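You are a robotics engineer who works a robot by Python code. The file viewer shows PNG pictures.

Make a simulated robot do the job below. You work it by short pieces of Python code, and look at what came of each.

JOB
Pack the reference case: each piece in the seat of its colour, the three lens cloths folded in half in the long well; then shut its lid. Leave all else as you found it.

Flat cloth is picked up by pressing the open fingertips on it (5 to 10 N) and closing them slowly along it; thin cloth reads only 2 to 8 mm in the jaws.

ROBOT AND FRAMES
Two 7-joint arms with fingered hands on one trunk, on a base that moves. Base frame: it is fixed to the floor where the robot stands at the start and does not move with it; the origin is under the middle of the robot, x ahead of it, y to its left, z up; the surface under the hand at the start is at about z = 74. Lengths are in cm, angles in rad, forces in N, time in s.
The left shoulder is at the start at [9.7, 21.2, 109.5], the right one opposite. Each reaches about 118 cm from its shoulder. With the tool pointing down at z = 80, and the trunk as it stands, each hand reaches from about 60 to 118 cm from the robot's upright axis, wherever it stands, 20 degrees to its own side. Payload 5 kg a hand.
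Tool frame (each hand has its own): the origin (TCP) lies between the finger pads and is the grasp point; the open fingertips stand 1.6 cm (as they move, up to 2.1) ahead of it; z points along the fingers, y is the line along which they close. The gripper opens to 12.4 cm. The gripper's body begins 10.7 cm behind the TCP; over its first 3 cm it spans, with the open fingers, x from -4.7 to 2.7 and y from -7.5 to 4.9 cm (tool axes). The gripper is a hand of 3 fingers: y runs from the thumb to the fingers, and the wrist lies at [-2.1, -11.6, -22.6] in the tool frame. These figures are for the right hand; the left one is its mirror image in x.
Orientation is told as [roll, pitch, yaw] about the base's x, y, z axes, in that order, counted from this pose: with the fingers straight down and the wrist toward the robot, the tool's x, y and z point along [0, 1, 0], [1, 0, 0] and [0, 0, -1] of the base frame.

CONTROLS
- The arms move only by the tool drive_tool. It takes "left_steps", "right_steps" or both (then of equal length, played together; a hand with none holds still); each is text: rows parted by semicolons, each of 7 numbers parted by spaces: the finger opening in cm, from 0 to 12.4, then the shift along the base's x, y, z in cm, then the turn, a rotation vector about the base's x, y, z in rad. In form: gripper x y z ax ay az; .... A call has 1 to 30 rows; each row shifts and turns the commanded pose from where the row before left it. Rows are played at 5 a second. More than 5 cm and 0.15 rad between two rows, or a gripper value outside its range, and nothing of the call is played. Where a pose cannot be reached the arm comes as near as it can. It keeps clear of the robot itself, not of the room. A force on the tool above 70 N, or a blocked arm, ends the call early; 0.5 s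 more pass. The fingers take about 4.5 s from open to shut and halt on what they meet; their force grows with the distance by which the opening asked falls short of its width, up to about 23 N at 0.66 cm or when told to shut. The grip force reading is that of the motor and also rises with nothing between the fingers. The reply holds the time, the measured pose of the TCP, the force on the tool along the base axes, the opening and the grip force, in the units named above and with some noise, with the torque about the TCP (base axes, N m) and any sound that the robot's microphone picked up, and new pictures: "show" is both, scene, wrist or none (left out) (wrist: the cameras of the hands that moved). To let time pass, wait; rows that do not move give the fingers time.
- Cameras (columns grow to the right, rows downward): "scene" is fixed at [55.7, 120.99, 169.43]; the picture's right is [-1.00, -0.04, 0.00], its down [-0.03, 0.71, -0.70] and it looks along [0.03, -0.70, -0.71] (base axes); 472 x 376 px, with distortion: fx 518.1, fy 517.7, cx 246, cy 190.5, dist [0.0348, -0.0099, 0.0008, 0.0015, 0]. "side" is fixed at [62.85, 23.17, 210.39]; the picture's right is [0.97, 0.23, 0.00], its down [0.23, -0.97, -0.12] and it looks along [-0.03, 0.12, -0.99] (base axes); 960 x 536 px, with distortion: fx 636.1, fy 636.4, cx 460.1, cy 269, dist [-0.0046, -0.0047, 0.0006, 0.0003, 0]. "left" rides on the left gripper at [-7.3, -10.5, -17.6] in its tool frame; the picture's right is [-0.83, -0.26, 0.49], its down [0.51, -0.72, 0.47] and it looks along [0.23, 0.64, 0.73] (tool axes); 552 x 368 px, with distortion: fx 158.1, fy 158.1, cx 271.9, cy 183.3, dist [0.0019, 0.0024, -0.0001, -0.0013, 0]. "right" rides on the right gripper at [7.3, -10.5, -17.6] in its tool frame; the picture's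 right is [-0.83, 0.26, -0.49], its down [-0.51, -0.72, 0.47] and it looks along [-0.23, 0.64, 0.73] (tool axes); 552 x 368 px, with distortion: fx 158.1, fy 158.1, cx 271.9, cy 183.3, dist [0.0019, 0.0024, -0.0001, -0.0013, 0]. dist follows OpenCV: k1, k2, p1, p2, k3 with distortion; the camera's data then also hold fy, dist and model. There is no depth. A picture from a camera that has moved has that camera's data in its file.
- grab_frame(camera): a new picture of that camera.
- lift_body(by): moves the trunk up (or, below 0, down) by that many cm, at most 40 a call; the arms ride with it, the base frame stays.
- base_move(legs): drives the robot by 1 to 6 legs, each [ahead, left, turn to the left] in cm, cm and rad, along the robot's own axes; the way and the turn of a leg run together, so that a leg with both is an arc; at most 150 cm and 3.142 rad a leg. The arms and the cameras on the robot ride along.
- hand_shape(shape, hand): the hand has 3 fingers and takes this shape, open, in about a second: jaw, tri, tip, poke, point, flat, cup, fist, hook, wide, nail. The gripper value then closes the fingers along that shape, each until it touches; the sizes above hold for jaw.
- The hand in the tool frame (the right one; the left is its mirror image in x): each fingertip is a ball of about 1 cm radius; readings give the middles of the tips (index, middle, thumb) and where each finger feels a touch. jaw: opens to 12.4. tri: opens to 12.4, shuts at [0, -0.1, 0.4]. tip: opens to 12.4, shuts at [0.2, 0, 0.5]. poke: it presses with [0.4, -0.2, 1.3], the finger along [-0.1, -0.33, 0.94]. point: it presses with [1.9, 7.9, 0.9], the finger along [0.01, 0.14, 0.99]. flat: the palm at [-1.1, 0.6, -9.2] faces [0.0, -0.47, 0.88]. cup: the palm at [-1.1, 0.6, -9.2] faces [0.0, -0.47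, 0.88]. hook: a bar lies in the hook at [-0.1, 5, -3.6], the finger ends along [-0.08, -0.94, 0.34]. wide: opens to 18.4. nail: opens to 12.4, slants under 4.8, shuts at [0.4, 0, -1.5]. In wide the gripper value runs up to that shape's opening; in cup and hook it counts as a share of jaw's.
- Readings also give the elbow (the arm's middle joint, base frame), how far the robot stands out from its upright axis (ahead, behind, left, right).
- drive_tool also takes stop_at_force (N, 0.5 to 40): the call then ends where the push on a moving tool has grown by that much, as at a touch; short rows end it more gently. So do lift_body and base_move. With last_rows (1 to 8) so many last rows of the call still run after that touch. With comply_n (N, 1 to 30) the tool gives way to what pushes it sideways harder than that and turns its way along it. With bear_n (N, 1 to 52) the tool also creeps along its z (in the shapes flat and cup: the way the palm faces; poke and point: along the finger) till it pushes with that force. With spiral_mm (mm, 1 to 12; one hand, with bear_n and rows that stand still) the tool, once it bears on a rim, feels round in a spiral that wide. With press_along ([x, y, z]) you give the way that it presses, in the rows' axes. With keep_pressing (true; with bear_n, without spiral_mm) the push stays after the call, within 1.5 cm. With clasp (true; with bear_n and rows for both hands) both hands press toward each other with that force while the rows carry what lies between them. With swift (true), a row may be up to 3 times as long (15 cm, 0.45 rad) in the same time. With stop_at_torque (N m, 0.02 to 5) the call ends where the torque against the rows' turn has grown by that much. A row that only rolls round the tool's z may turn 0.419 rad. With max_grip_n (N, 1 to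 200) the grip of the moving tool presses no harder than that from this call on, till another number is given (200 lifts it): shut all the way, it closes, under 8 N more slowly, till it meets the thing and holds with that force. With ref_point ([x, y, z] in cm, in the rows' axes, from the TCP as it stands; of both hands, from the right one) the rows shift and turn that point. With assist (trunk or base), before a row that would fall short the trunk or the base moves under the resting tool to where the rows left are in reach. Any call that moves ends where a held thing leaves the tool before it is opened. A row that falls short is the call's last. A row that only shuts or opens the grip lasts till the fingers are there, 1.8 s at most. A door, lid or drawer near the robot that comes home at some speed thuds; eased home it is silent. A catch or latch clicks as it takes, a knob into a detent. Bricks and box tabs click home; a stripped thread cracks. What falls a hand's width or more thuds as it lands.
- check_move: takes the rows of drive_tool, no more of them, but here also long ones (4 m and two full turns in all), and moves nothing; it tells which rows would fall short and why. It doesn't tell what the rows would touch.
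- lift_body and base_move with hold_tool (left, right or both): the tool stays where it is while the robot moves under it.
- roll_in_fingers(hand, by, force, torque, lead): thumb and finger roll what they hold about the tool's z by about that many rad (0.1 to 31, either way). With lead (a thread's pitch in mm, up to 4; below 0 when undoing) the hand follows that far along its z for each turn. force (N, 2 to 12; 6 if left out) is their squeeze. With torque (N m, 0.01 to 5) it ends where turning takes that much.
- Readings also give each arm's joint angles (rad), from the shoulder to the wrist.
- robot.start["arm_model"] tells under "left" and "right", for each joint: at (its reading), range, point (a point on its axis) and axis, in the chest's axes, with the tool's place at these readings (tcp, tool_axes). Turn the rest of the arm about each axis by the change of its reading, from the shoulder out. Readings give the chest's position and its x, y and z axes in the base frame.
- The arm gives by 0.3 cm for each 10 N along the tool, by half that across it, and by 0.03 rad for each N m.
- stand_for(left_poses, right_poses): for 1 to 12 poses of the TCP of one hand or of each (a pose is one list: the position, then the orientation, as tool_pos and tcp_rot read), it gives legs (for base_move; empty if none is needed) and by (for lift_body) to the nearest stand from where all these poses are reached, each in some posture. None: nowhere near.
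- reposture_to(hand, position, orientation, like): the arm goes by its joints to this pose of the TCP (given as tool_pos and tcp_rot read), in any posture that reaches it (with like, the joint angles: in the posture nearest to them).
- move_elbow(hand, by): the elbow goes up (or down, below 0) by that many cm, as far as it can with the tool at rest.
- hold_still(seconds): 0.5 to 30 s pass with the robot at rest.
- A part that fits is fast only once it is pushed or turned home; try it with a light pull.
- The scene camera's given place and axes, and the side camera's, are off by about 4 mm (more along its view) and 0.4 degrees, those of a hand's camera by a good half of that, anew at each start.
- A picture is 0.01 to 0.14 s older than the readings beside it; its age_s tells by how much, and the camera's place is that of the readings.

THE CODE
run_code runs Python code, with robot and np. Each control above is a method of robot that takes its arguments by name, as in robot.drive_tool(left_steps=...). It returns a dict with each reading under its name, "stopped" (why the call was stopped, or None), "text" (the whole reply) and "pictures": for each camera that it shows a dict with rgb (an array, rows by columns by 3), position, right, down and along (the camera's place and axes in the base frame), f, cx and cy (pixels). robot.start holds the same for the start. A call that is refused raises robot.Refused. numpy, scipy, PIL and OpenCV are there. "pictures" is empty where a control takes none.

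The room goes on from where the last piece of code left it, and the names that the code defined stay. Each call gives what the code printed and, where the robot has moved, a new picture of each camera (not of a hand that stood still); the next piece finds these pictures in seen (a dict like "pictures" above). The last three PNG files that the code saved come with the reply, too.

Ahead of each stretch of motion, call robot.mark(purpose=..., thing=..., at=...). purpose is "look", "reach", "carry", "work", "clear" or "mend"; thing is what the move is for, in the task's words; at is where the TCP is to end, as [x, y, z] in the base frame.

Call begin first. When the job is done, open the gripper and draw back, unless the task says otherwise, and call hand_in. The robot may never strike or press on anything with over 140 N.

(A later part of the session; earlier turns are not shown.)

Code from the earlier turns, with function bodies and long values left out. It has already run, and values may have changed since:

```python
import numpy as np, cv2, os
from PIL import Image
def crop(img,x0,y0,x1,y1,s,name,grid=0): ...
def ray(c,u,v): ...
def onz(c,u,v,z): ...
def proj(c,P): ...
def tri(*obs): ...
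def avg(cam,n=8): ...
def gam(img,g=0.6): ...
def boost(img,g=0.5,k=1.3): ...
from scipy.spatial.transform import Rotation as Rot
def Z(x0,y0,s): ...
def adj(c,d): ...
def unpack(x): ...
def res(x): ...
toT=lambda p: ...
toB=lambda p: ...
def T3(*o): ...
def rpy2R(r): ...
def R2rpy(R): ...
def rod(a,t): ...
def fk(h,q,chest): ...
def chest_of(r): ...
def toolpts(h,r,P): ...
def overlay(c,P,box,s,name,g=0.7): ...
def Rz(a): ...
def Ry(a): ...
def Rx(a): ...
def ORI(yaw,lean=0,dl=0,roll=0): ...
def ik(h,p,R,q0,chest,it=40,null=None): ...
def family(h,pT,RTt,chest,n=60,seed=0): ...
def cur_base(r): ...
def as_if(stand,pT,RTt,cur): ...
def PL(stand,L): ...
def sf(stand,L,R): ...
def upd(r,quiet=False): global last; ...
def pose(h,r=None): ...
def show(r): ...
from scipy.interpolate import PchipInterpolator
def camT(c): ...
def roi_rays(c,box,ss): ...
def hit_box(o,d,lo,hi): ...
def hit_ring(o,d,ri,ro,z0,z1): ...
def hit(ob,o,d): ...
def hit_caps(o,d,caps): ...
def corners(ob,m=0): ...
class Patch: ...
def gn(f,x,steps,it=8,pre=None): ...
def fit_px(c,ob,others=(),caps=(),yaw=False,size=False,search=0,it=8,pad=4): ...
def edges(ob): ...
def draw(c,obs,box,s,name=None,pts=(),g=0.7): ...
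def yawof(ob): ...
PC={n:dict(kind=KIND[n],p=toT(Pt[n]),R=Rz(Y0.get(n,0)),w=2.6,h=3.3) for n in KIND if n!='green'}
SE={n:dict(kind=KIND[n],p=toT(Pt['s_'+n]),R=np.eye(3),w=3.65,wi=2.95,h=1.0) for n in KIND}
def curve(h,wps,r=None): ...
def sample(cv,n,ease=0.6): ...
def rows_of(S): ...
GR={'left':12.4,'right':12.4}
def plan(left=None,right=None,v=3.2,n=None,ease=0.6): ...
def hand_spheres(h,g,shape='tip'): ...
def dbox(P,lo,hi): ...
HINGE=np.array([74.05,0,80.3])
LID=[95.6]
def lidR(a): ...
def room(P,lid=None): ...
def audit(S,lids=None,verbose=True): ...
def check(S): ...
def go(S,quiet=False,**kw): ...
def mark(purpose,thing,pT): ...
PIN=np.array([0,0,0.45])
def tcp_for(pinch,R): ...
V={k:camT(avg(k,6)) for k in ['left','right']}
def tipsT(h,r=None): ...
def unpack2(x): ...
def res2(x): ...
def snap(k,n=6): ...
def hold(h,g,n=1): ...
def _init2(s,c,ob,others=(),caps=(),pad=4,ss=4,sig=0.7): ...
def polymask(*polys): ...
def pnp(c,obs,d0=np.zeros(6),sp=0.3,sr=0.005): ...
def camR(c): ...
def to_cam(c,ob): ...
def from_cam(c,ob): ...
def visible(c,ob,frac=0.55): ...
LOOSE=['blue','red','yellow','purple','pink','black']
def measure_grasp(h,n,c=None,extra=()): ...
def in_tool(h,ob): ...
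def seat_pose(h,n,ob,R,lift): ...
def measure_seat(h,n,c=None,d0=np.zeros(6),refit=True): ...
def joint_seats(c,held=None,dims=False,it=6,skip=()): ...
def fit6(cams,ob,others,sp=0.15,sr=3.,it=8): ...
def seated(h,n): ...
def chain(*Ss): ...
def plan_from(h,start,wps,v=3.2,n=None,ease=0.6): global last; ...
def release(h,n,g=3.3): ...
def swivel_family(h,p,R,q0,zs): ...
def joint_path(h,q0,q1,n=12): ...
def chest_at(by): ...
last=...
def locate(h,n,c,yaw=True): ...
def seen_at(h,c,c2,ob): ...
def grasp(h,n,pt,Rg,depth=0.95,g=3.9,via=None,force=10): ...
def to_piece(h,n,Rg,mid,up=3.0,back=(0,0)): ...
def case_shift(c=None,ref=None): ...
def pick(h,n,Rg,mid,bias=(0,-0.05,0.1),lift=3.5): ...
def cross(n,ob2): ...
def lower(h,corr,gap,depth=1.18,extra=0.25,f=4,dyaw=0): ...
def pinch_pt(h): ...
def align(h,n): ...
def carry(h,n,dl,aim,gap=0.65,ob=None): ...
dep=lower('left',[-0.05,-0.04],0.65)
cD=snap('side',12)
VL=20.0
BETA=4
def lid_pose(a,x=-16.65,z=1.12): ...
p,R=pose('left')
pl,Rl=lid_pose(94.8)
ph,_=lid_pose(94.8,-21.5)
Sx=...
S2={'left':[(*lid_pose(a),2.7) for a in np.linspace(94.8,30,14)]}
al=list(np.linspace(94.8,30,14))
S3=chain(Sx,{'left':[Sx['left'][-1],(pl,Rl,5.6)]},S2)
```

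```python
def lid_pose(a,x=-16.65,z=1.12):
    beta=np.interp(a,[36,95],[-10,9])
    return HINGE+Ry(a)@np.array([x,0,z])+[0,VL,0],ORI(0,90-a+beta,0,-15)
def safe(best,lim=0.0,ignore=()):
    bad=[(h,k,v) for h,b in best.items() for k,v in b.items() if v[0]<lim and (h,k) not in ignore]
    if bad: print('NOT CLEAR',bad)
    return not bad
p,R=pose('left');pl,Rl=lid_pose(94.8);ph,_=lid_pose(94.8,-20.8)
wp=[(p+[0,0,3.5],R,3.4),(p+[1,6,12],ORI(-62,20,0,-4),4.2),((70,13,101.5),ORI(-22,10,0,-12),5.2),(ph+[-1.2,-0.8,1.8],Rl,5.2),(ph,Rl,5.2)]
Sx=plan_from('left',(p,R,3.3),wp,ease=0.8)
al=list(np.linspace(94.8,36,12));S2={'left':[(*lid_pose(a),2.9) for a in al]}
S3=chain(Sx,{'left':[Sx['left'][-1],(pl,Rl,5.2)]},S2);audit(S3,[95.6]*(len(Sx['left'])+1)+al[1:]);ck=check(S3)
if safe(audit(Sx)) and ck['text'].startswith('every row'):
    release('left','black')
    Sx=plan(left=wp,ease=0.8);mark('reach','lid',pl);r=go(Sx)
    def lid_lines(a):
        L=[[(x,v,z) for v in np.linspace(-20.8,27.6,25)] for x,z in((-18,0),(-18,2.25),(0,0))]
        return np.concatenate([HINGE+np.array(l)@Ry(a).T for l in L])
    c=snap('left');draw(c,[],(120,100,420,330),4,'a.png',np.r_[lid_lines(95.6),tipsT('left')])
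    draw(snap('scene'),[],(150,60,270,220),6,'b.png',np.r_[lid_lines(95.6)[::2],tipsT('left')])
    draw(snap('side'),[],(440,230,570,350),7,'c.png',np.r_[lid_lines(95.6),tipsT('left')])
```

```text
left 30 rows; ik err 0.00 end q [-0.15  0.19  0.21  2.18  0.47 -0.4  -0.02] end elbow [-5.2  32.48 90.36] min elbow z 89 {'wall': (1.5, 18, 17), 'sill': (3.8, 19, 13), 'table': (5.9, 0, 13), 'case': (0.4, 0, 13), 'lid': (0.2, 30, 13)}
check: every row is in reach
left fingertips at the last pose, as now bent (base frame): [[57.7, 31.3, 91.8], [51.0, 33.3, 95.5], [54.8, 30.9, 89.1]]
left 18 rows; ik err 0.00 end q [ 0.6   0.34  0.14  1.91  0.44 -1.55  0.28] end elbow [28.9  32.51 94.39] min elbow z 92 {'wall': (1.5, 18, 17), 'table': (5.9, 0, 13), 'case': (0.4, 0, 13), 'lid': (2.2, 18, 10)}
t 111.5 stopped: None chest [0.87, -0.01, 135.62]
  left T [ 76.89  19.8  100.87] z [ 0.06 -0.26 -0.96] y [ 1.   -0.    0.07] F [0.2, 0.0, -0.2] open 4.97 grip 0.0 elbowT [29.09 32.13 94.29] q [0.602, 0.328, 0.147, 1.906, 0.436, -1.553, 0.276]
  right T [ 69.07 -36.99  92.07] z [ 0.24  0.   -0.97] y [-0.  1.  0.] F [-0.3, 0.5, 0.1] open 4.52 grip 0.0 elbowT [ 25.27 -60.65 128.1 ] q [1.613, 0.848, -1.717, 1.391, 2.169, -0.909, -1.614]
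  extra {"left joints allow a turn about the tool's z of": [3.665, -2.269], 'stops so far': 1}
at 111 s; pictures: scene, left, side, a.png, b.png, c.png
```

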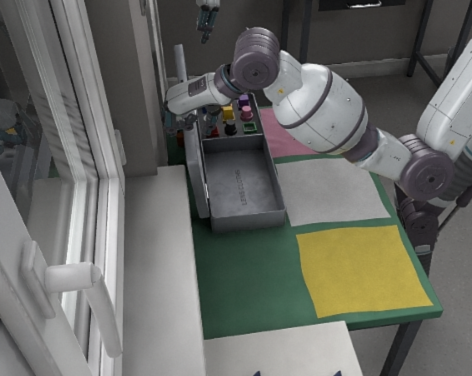

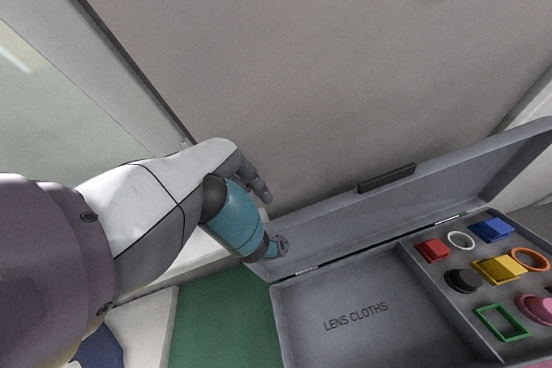

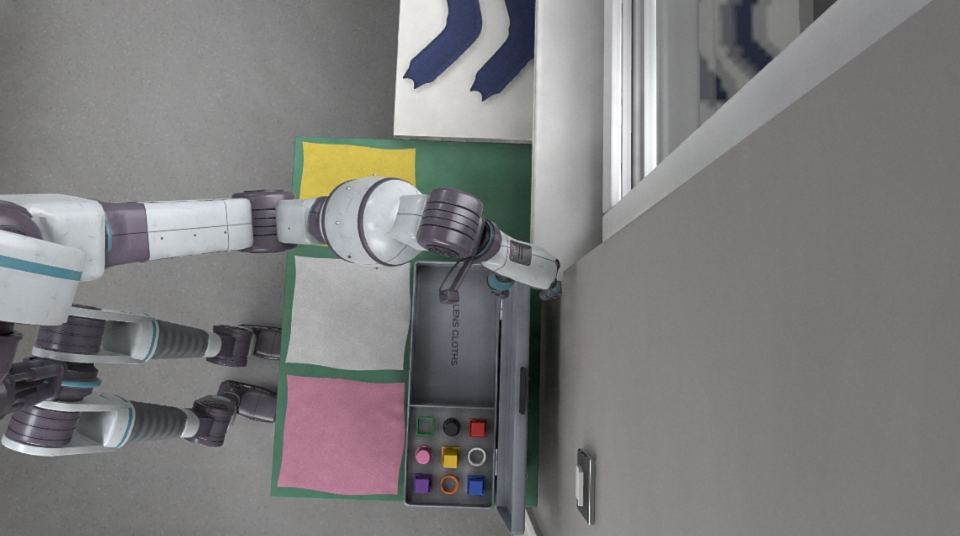

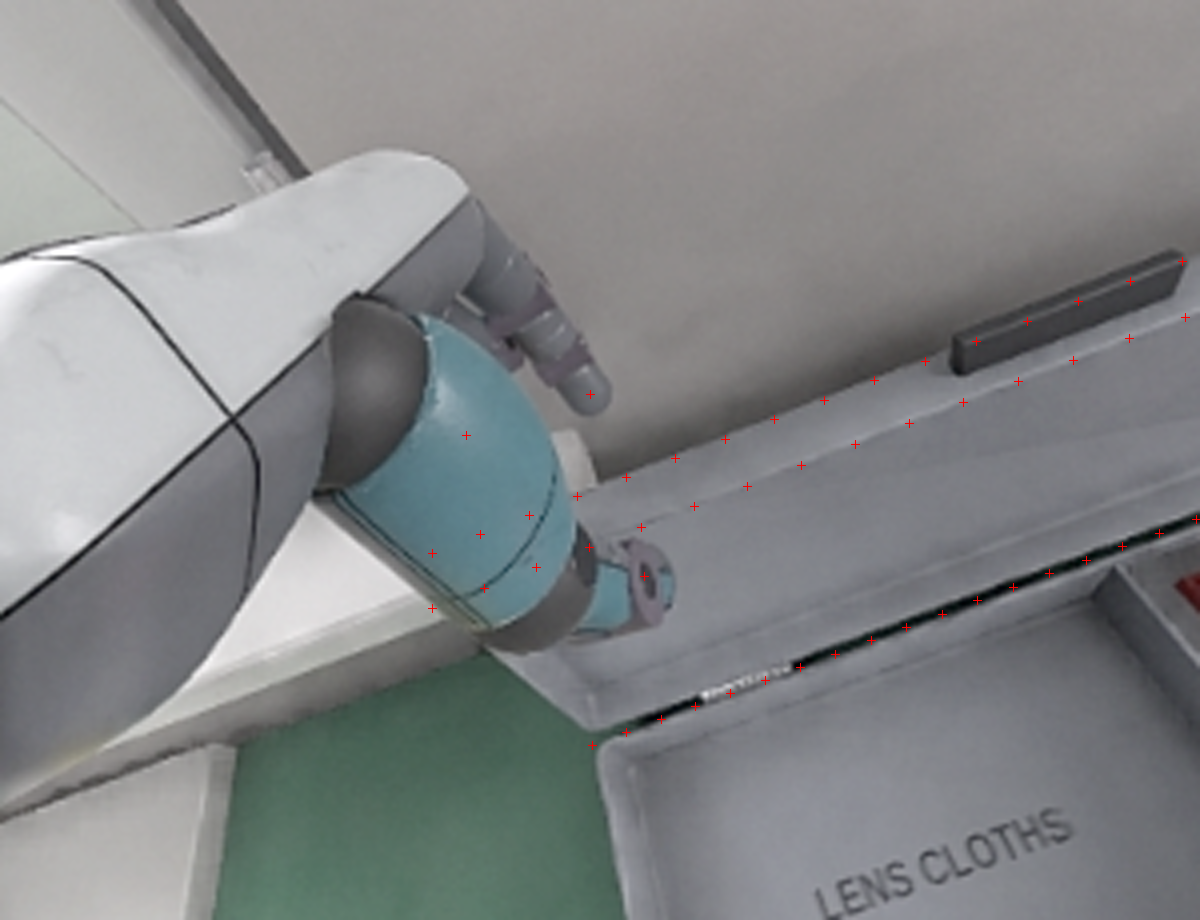

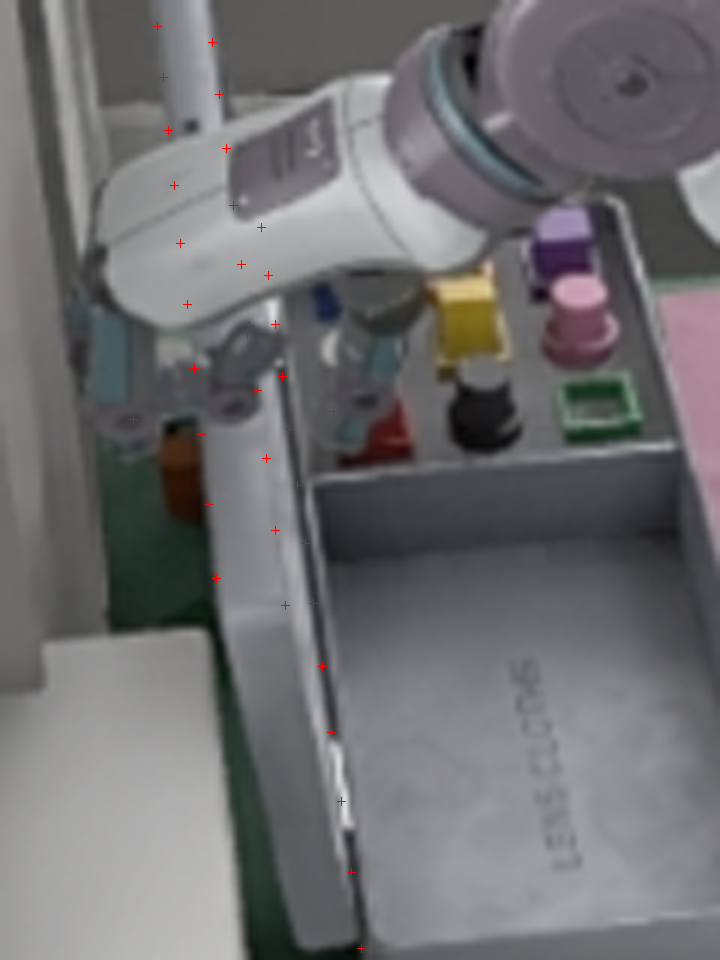

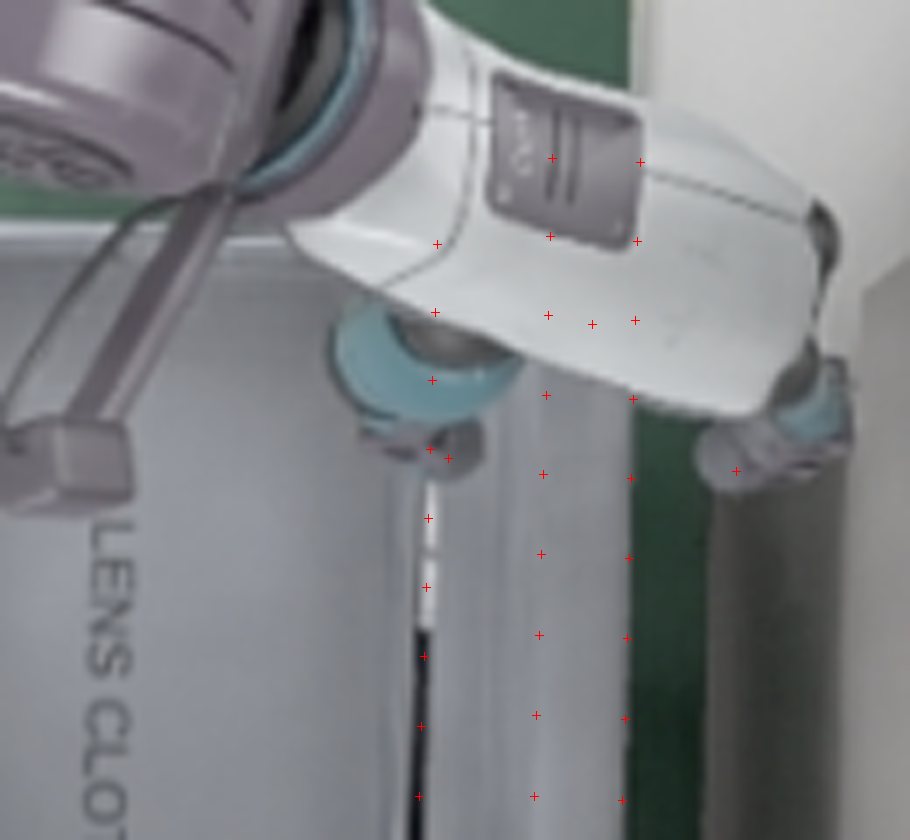

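```python
Sx=plan(left=[(pl,Rl,4.6)],n=4);Sx['left']+=[(pl,Rl,2.8)]*2
r=go(Sx,max_grip_n=10);print(r['left_fingertips'])
def swing(a0,a1,n,g=2.8,ease=0.7):
    t=np.arange(n+1)/n;t=(1-ease)*t+ease*(3*t*t-2*t**3);al=a0+(a1-a0)*t
    return [(*lid_pose(a),g) for a in al],list(al)
if not r['stopped']:
    L,al=swing(94.8,36,12);L[0]=(*pose('left'),2.8)
    mark('work','lid',L[-1][0]);r=go({'left':L},stop_at_force=12);print(r['left_fingertips'],toT(r['left_contact_force']))
    cD=snap('side',12);cS=snap('scene',12)
    draw(cD,[],(400,240,570,520),4,'a.png',lid_lines(36));draw(cS,[],(155,80,300,240),7,'b.png',lid_lines(36)[::2])
    draw(snap('left'),[],(120,100,420,330),3,'c.png',np.r_[lid_lines(36),tipsT('left')])
```

```text
t 114.0 stopped: None chest [0.86, -0.01, 135.63]
  left T [76.56 19.98 96.87] z [ 0.07 -0.26 -0.96] y [ 1.   -0.    0.07] F [0.7, 0.1, 0.2] open 2.76 grip 0.1 elbowT [26.65 32.09 93.11] q [0.545, 0.316, 0.15, 1.885, 0.429, -1.478, 0.257]
  right T [ 69.06 -36.99  92.06] z [ 0.24  0.   -0.97] y [-0.  1.  0.] F [-0.4, 0.8, -0.2] open 4.52 grip 0.0 elbowT [ 25.27 -60.65 128.1 ] q [1.613, 0.848, -1.717, 1.391, 2.169, -0.909, -1.614]
  extra {'left_mean force': [0.72, 0.15, -0.09], 'left_touch': [[-0.19, 1.45, 0.37], None, None], 'right_mean force': [-0.45, 0.65, -0.36], "left joints allow a turn about the tool's z of": [3.491, -3.84], 'stops so far': 1}
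[[-0.17, 2.37, 0.55], [1.27, -0.34, -5.63], [-0.03, -2.45, 0.44]]
t 121.3 stopped: None chest [0.85, -0.01, 135.62]
  left T [61.2  20.06 90.87] z [ 0.68 -0.26 -0.69] y [0.72 0.01 0.7 ] F [0.0, 0.0, -1.4] open 2.91 grip 0.1 elbowT [-5.24 33.74 90.7 ] q [-0.155, 0.215, 0.195, 2.176, 0.407, -0.377, 0.068]
  right T [ 69.05 -36.99  92.07] z [ 0.24  0.   -0.97] y [-0.  1.  0.] F [-0.4, 0.9, -0.2] open 4.52 grip 0.0 elbowT [ 25.27 -60.65 128.1 ] q [1.613, 0.848, -1.717, 1.391, 2.169, -0.909, -1.614]
  extra {'left_touch': [None, None, [-0.15, -1.87, -0.71]], "left joints allow a turn about the tool's z of": [1.222, -0.175], 'stops so far': 1}
[[-0.2, 2.29, 0.47], [1.27, -0.34, -5.63], [0.07, -2.48, 0.25]] [ 0.   0.  -1.4]
at 121 s; pictures: scene, left, side, a.png, b.png, c.png
```

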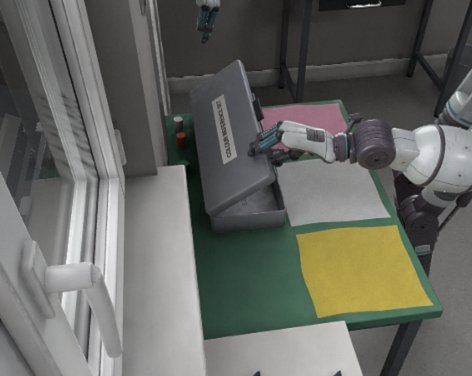

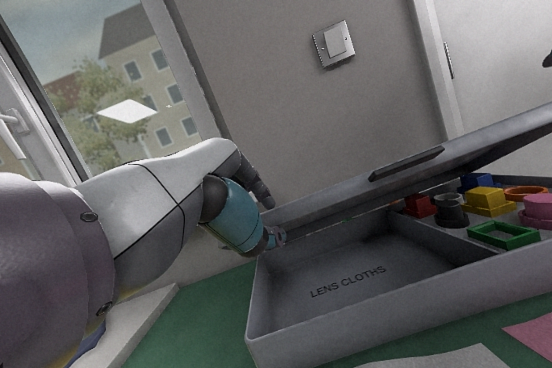

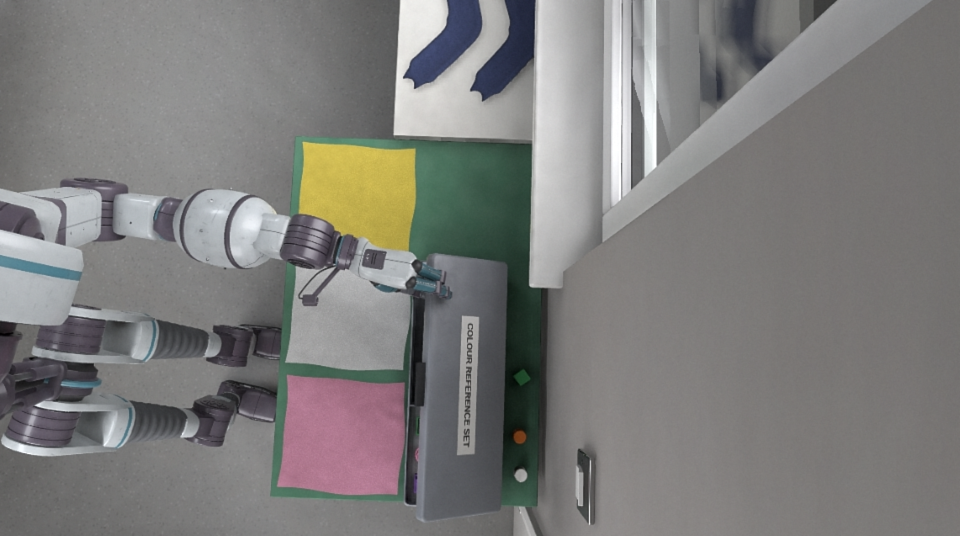

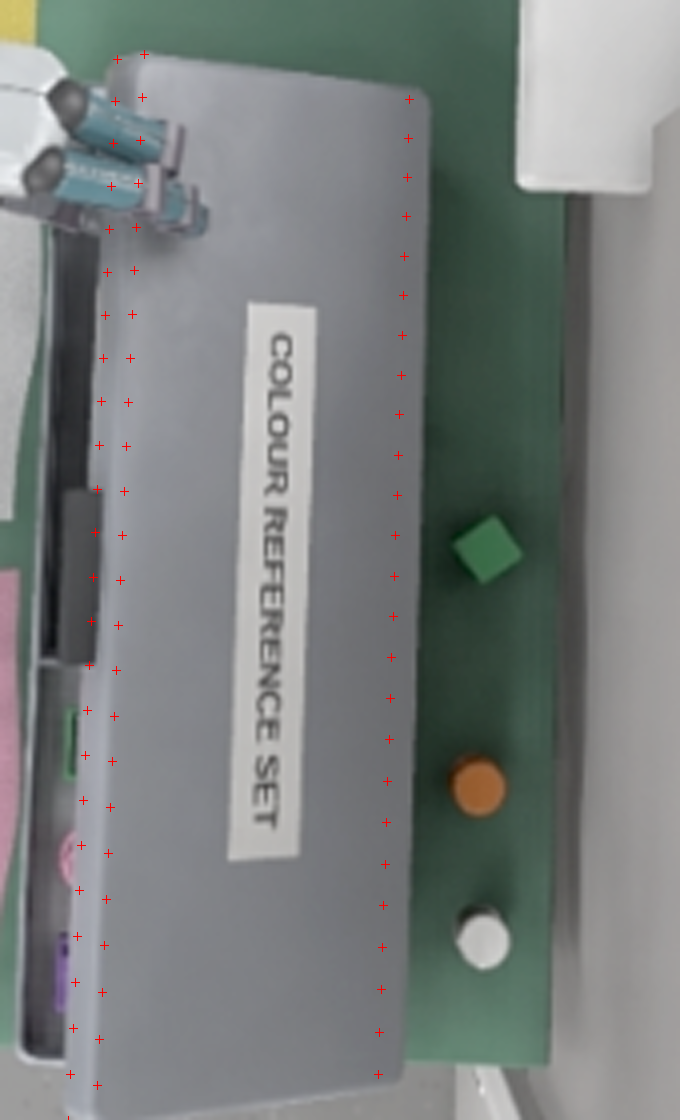

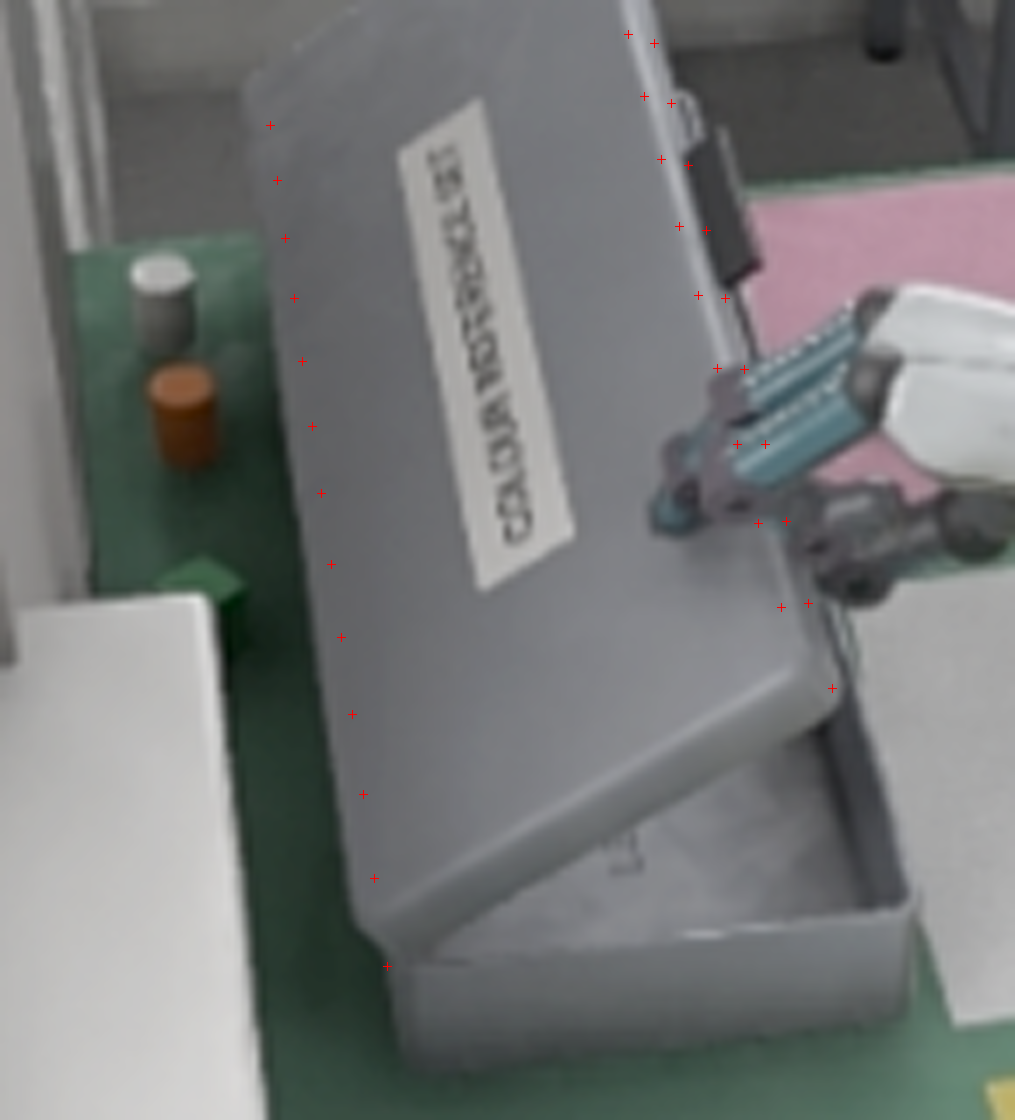

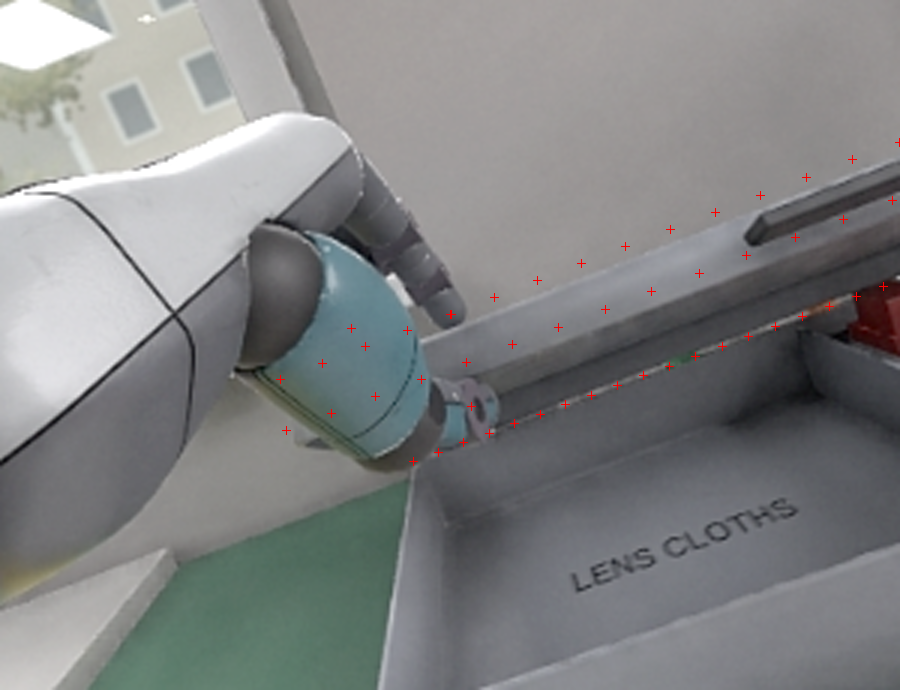

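```python
PC['green']=dict(kind='sq',p=onz(cD,521.5,376.8,77.5),R=Rz(38),w=2.56,h=3.25)
for n in ['white','orange','green']:
    f=fit_px(cD,PC[n],yaw=n=='green',search=3,pad=3);p=onz(cD,*f['uv'],77.5);PC[n]['p']=p;PC[n]['R']=f['R']
    if n!='green':
        g=fit_px(cS,PC[n],pad=2);print(n,p,tri((cD,*f['uv']),(cS,*g['uv'])))
    else: print(n,p,yawof(f))
LID[0]=33.5
draw(cD,[PC[n] for n in ['white','orange','green']],(495,360,550,490),8,'a.png')
def clear(h,pg,Rg,g,a):
    sp=hand_spheres(h,g);P=pg+sp[:,:3]@Rg.T;d=room(P,a)
    return {k:(round(float((d[k]-sp[:,3]).min()),1),int((d[k]-sp[:,3]).argmin())) for k in('wall','lid','case')}
yg=yawof(PC['green'])
for dl in (yg-90,yg):
    for lean in (0,8,16,24,32,40):
        for roll in (0,):
            Rg=ORI(90,lean,dl);pg=tcp_for(PC['green']['p']-[0,0,0.9],Rg)
            print(round(dl),lean,clear('right',pg,Rg,3.8,33.5),clear('right',pg,Rg,3.8,20)['lid'])
```

```text
white [ 79.37 -14.79  77.5 ] (array([ 79.31, -14.77,  77.61]), [0.05, 0.05])
orange [78.92 -7.26 77.5 ] (array([78.9 , -7.25, 77.57]), [0.02, 0.02])
green [78.96  4.76 77.5 ] 37.48144105136353
-53 0 {'wall': (-1.0, 17), 'lid': (-1.1, 12), 'case': (1.1, 11)} (-0.7, 12)
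-53 8 {'wall': (-0.6, 17), 'lid': (-1.6, 12), 'case': (0.8, 11)} (-1.2, 12)
-53 16 {'wall': (-0.1, 17), 'lid': (-2.0, 12), 'case': (0.6, 11)} (-1.6, 12)
-53 24 {'wall': (0.4, 17), 'lid': (-2.8, 8), 'case': (0.3, 12)} (-2.0, 12)
-53 32 {'wall': (0.9, 17), 'lid': (-2.5, 12), 'case': (-0.1, 12)} (-2.2, 12)
-53 40 {'wall': (1.4, 17), 'lid': (-2.7, 7), 'case': (-0.6, 12)} (-2.6, 8)
37 0 {'wall': (-8.8, 0), 'lid': (-0.6, 15), 'case': (1.0, 15)} (-0.2, 15)
37 8 {'wall': (-6.2, 0), 'lid': (-1.0, 15), 'case': (0.5, 15)} (-0.7, 15)
37 16 {'wall': (-3.7, 0), 'lid': (-1.3, 15), 'case': (0.0, 15)} (-1.1, 15)
37 24 {'wall': (-1.2, 0), 'lid': (-1.8, 16), 'case': (-0.5, 15)} (-1.4, 15)
37 32 {'wall': (1.2, 0), 'lid': (-2.2, 16), 'case': (-0.9, 15)} (-2.1, 16)
37 40 {'wall': (2.9, 10), 'lid': (-2.1, 6), 'case': (-1.1, 15)} (-1.9, 16)
at 121 s; pictures: a.png
```

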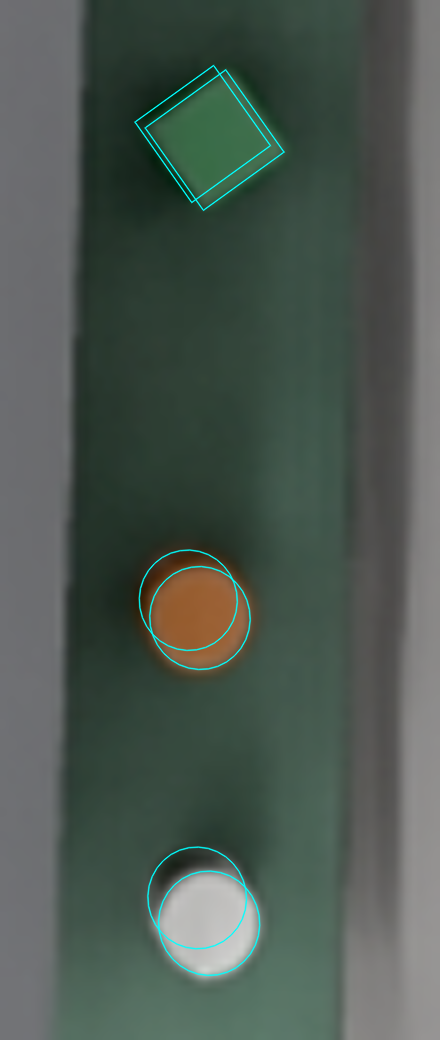

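```python
LOOSE[:]=['white','orange','green']
Rw=ORI(90,11);pg=tcp_for(PC['white']['p']-[0,0,0.85],Rw)
Sx=plan(right=[((76.5,-24,87),Rw,4.3),(pg+[-0.3,-1,6],Rw,4.3),(pg+[0,0,3.0],Rw,4.3)],v=2.6,ease=0.8)
ck=check(Sx)
if safe(audit(Sx),0.5) and ck['text'].startswith('every row'):
    mark('reach','white piece',pg);r=go(Sx);print(r['right_fingertips'])
    c=snap('right',10);im=draw(c,[PC[n] for n in LOOSE],(215,150,315,270),8,None,tipsT('right'),g=0.55)
    for p in tipsT('right'):
        u,v=((proj(c,p)[0]-[215,150]+.5)*8).astype(int);cv2.circle(im,(int(u),int(v)),int(8*158.1*0.9/np.linalg.norm(p-c['position'])),(255,255,0),1)
    Image.fromarray(im).save('a.png')
    def draw_spheres(c,h,box,s,name):
        im=draw(c,[],box,s,None,g=0.6);p,R=pose(h);sp=hand_spheres(h,last[h+'_opening'],last[h+'_shape'])
        for P,rr in zip(p+sp[:,:3]@R.T,sp[:,3]):
            u,v=((proj(c,P)[0]-box[:2]+.5)*s).astype(int);cv2.circle(im,(int(u),int(v)),int(s*c['f']*rr/((P-c['position'])@c['along'])),(255,255,0),1)
        Image.fromarray(im).save(name)
    draw_spheres(snap('scene',12),'right',(150,20,250,150),8,'b.png');draw_spheres(snap('side',12),'right',(460,430,570,536),8,'c.png')
```

```text
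check: every row is in reach
right fingertips at the last pose, as now bent (base frame): [[80.0, 3.9, 79.6], [80.9, 0.3, 86.0], [81.3, -2.7, 79.8]]
right 11 rows; ik err 0.00 end q [ 1.48  0.33 -1.74  0.96  2.16 -0.82 -1.55] end elbow [ 39.35 -41.78 119.98] min elbow z 120 {'wall': (1.9, 11, 0), 'table': (4.6, 11, 13), 'case': (3.9, 11, 14), 'lid': (2.0, 11, 15)}
t 124.1 stopped: None chest [0.83, -0.01, 135.71]
  left T [61.22 20.06 90.88] z [ 0.67 -0.26 -0.69] y [0.72 0.01 0.7 ] F [0.2, 0.1, -1.4] open 2.94 grip 0.1 elbowT [-5.24 33.73 90.8 ] q [-0.157, 0.216, 0.195, 2.175, 0.407, -0.377, 0.068]
  right T [ 79.25 -14.78  80.11] z [ 0.19  0.   -0.98] y [0. 1. 0.] F [-0.2, 0.6, 0.2] open 4.49 grip 0.0 elbowT [ 39.22 -41.89 119.9 ] q [1.478, 0.335, -1.735, 0.958, 2.157, -0.817, -1.55]
  extra {'left_touch': [None, None, [-0.13, -1.86, -0.63]], "right joints allow a turn about the tool's z of": [0.524, -0.873], 'stops so far': 1}
[[0.2, 3.15, 0.5], [-1.28, -0.35, -5.71], [0.0, -3.23, 0.3]]
at 124 s; pictures: scene, right, side, a.png, b.png, c.png
```

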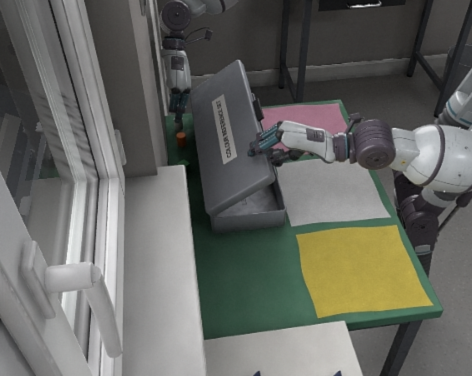

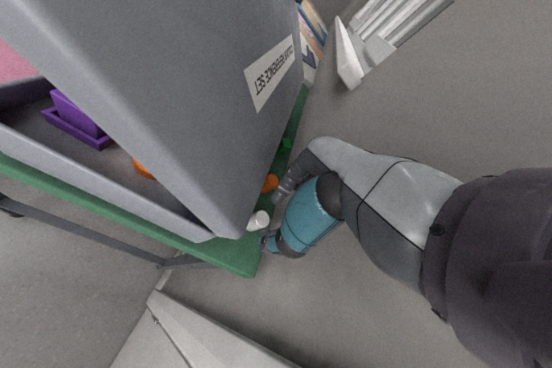

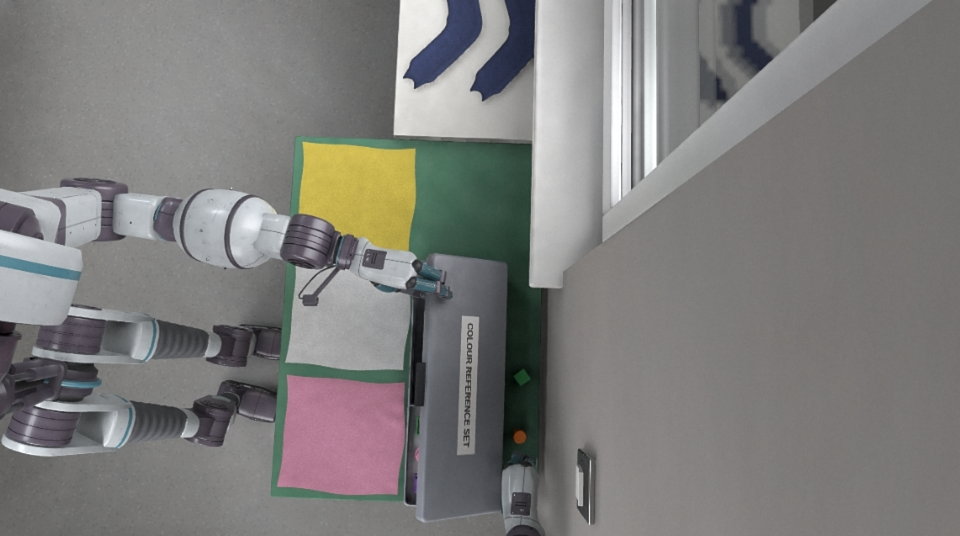

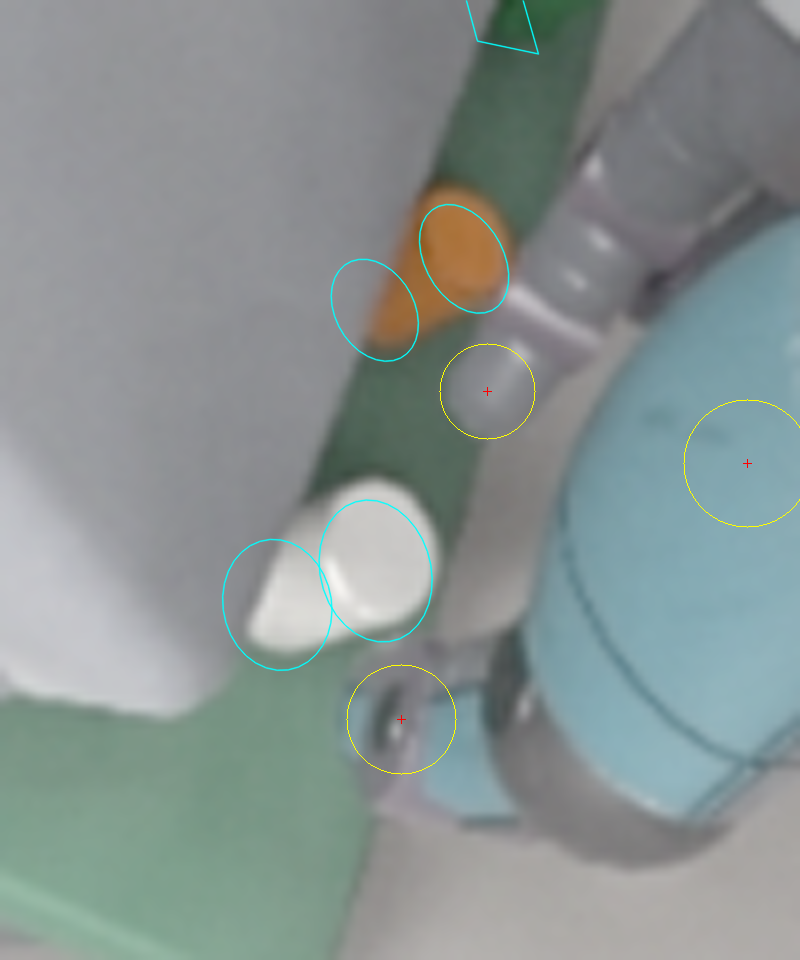

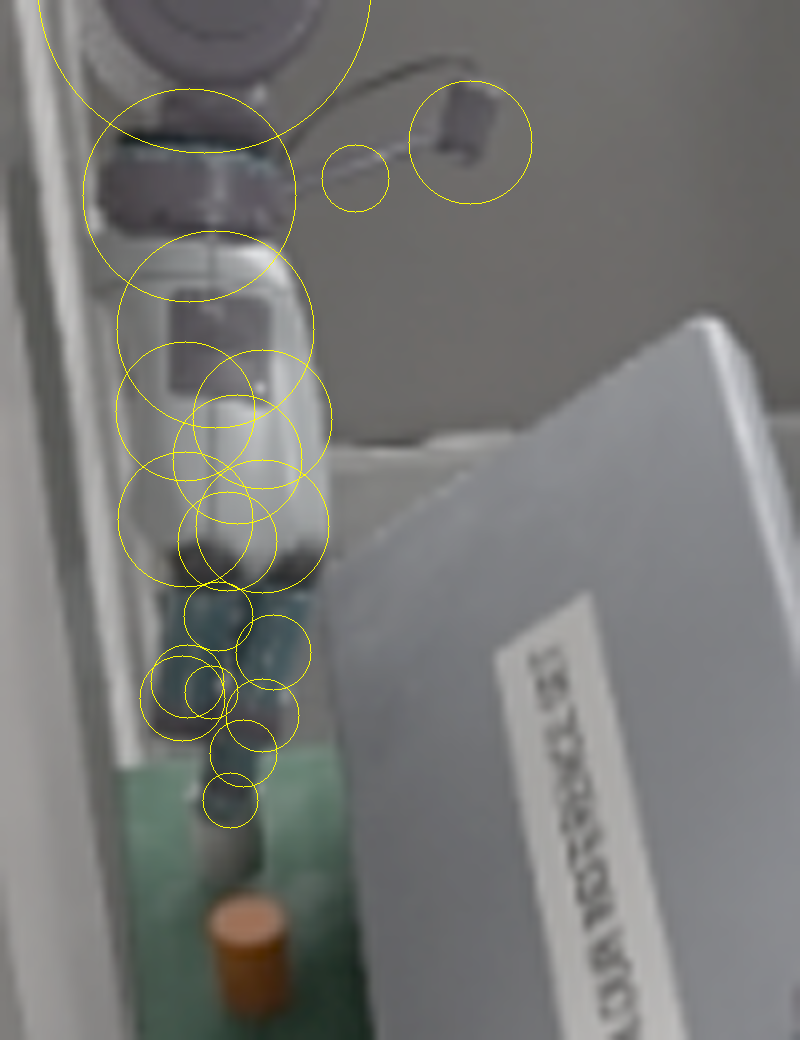

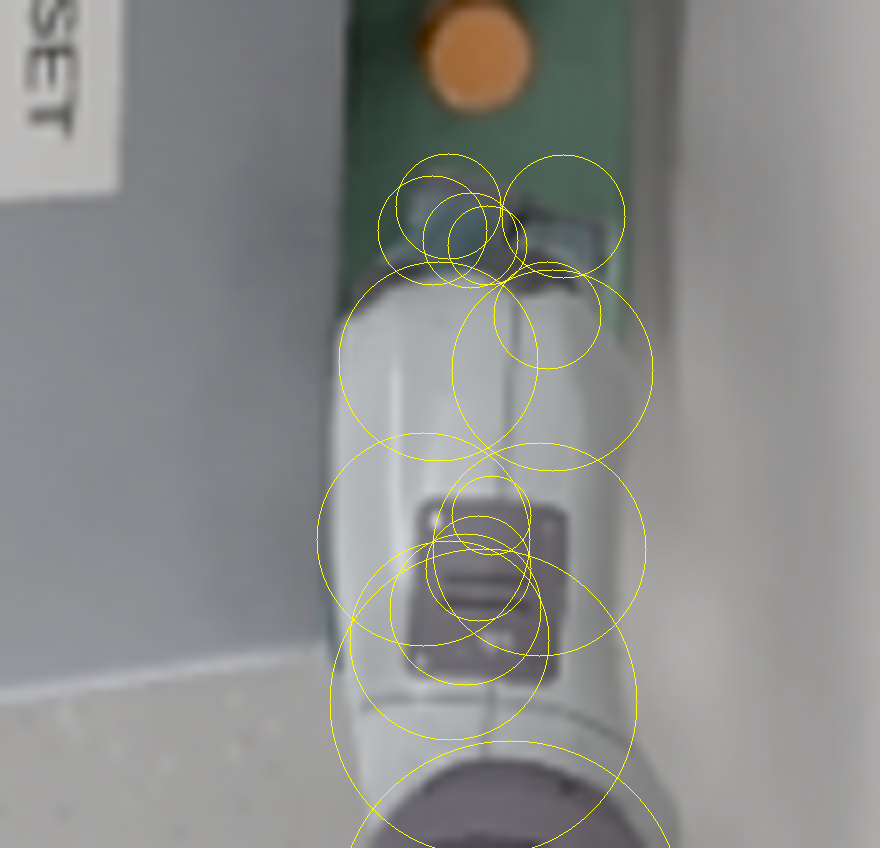

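```python
RB=np.array([-0.08,0.35,-0.05])
pt=PC['white']['p']+RB;mark('reach','white piece',pt)
r=grasp('right','white',pt,Rw,depth=0.85,g=4.0,via=np.array([0,0,1.8]))
c=snap('right',10);draw(c,[PC['white']],(225,170,305,270),10,'a.png',tipsT('right'),g=0.55)
print(r['right_fingertips'])
```

```text
right 6 rows; ik err 0.00 end q [ 1.44  0.3  -1.73  0.89  2.16 -0.82 -1.6 ] end elbow [ 39.29 -40.17 118.02] min elbow z 118 {'wall': (1.9, 2, 0), 'table': (1.6, 6, 13), 'case': (2.8, 6, 15), 'lid': (1.1, 6, 16)}
grasp [ 79.26 -14.45  77.  ] stop None open 2.27 grip 9.9 F [-0.4, 0.4, 0.1] [[0.13, 1.31, 0.44], None, [0.06, -1.28, 0.24]]
[[0.17, 2.0, 0.49], [-1.26, -0.47, -6.48], [0.0, -2.14, 0.32]]
at 127 s; pictures: scene, right, side, a.png
```

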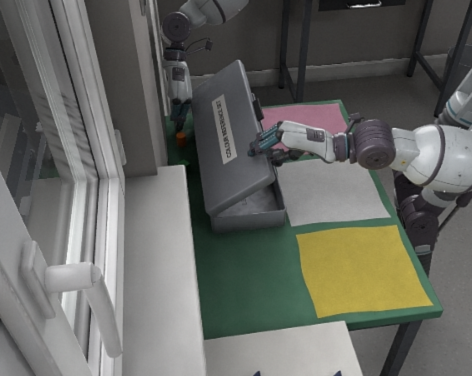

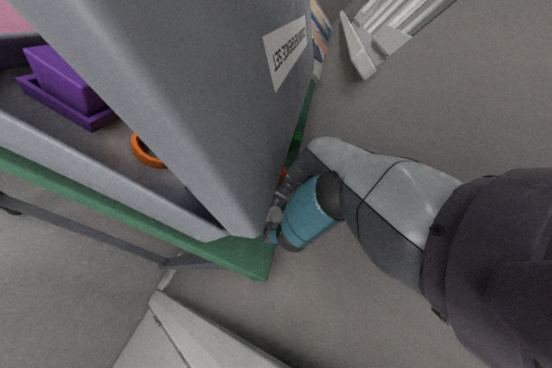

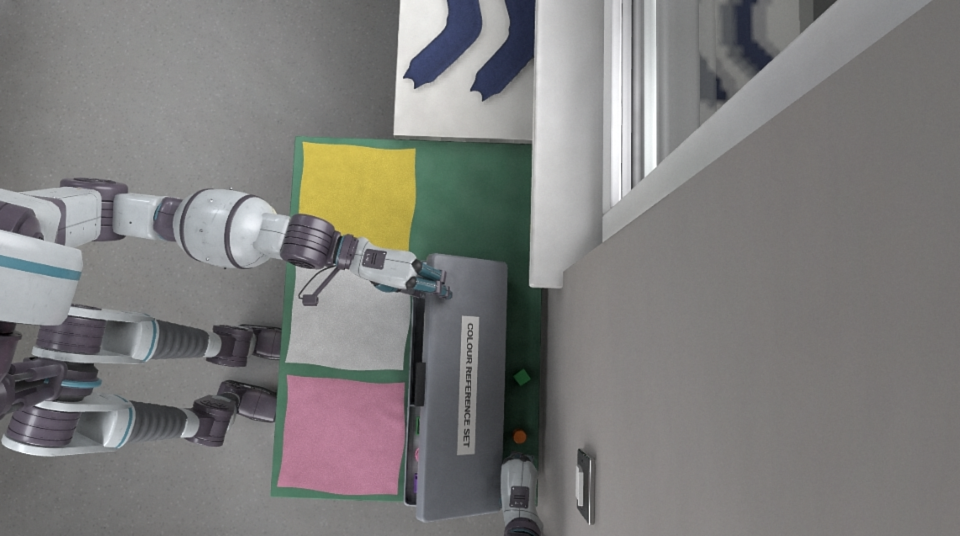

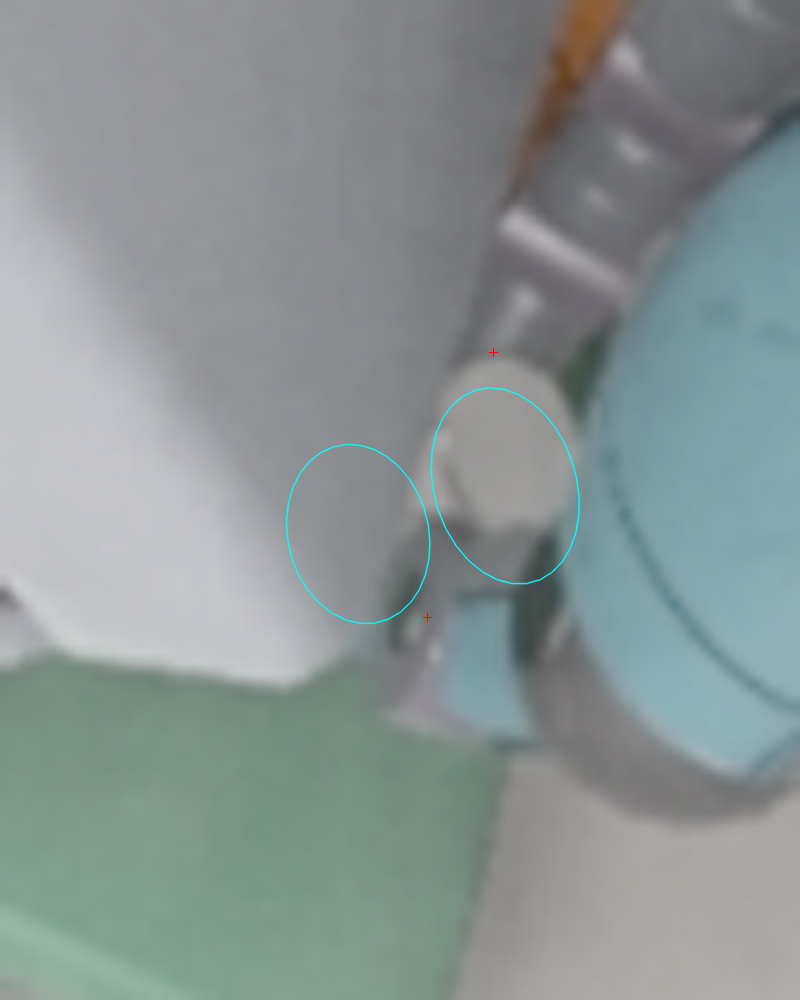

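```python
def keyed(h,keys,n):
    "keys: (row,p,R,g); row 0 is the present pose"
    p,R=pose(h);T=[0];P=[p];Rs=[R];G=[GR[h]]
    for t,a,b,g in keys:
        T.append(t);P.append(P[-1] if a is None else np.array(a,float));Rs.append(Rs[-1] if b is None else b);G.append(G[-1] if g is None else g)
    ref=Rs[len(Rs)//2];rv=np.array([Rot.from_matrix(x@ref.T).as_rotvec() for x in Rs]);Y=np.c_[P,rv,G]
    f=PchipInterpolator([-1]+T+[n+1],np.r_[Y[:1],Y,Y[-1:]]);X=f(np.arange(n+1))
    return [(x[:3],Rot.from_rotvec(x[3:6]).as_matrix()@ref,float(np.clip(x[6],0,12.4))) for x in X]
def lid_sched(a0,a1,t0,t1,n):
    t=np.clip((np.arange(n+1)-t0)/(t1-t0),0,1);t=0.15*t+0.85*(3*t*t-2*t**3);al=a0+(a1-a0)*t
    L=[(*lid_pose(a),2.8) for a in al]
    k=int(np.floor(t0))+1;L[:k]=[(*pose('left'),2.8)]*k
    return L,al
def audit2(S,al,piece=False):
    out=[]
    for da in (-2.5,1.0):
        lids=np.minimum(np.array(al)+da,95.6);b=audit(S,lids,verbose=da<0);out.append(b['right'])
        if piece:
            m=min((float(min(d.min() for k,d in room((p+R@PIN-[0,0,1.2])[None],a).items() if k in('lid','wall'))-2.0),i) for i,((p,R,g),a) in enumerate(zip(S['right'],lids)));print('  piece clearance',np.round(m,1))
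    print('  right/lid',[o['lid'] for o in out],'rows ok',[rows_of(L)[1] for L in S.values()])
    return min(o['lid'][0] for o in out)
def seat_hover(h,n,Rp,aim,gap=0.65):
    p0,R_=pose(h);pin=(pinch_pt(h)-p0)@R_;hz=pinch_pt(h)[2]-(77.5-3.25)
    return SE[n]['p']+[aim[0],aim[1],hz+gap+aim[2]]-Rp@pin
p0,R_=pose('right');ph=seat_hover('right','white',Rw,(-0.05,0.3,0));N=23
Sx={'right':keyed('right',[(2,p0+[0,-0.3,3],None,0),(7,(78.3,-28.6,84),None,0),(11,(71,-30,86.5),None,0),(14,(69,-28.5,87.5),None,0),(19,(69.6,-13,87.3),None,0),(21,ph+[0,-0.1,1.8],Rw,0),(N,ph,Rw,0)],N)}
Sx['left'],al=lid_sched(36,93.5,4.5,15,N)
m=audit2(Sx,al,True);ck=check(Sx)
```

```text
right 23 rows; ik err 0.00 end q [ 1.55  0.48 -1.83  1.39  1.97 -0.65 -1.22] end elbow [ 36.72 -48.1  123.5 ] min elbow z 118 {'wall': (1.9, 0, 0), 'table': (1.5, 0, 13), 'case': (2.1, 23, 13), 'lid': (1.1, 0, 16)}
left 23 rows; ik err 0.00 end q [ 0.52  0.36  0.12  1.9   0.45 -1.44  0.3 ] end elbow [25.78 34.22 93.47] min elbow z 89 {'wall': (2.3, 15, 17), 'sill': (3.8, 23, 13), 'lid': (-0.5, 12, 10)}
  piece clearance [ 1.8 23. ]
  piece clearance [ 1.9 23. ]
  right/lid [(1.1, 0, 16), (1.0, 0, 16)] rows ok [np.True_, np.True_]
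check: every row is in reach
left fingertips at the last pose, as now bent (base frame): [[73.4, 34.3, 96.7], [69.7, 36.7, 101.9], [68.6, 33.6, 96.3]]
right fingertips at the last pose, as now bent (base frame): [[70.4, 4.8, 82.5], [71.1, 2.4, 89.7], [71.4, 0.8, 82.8]]
at 127 s; pictures: scene, side
```

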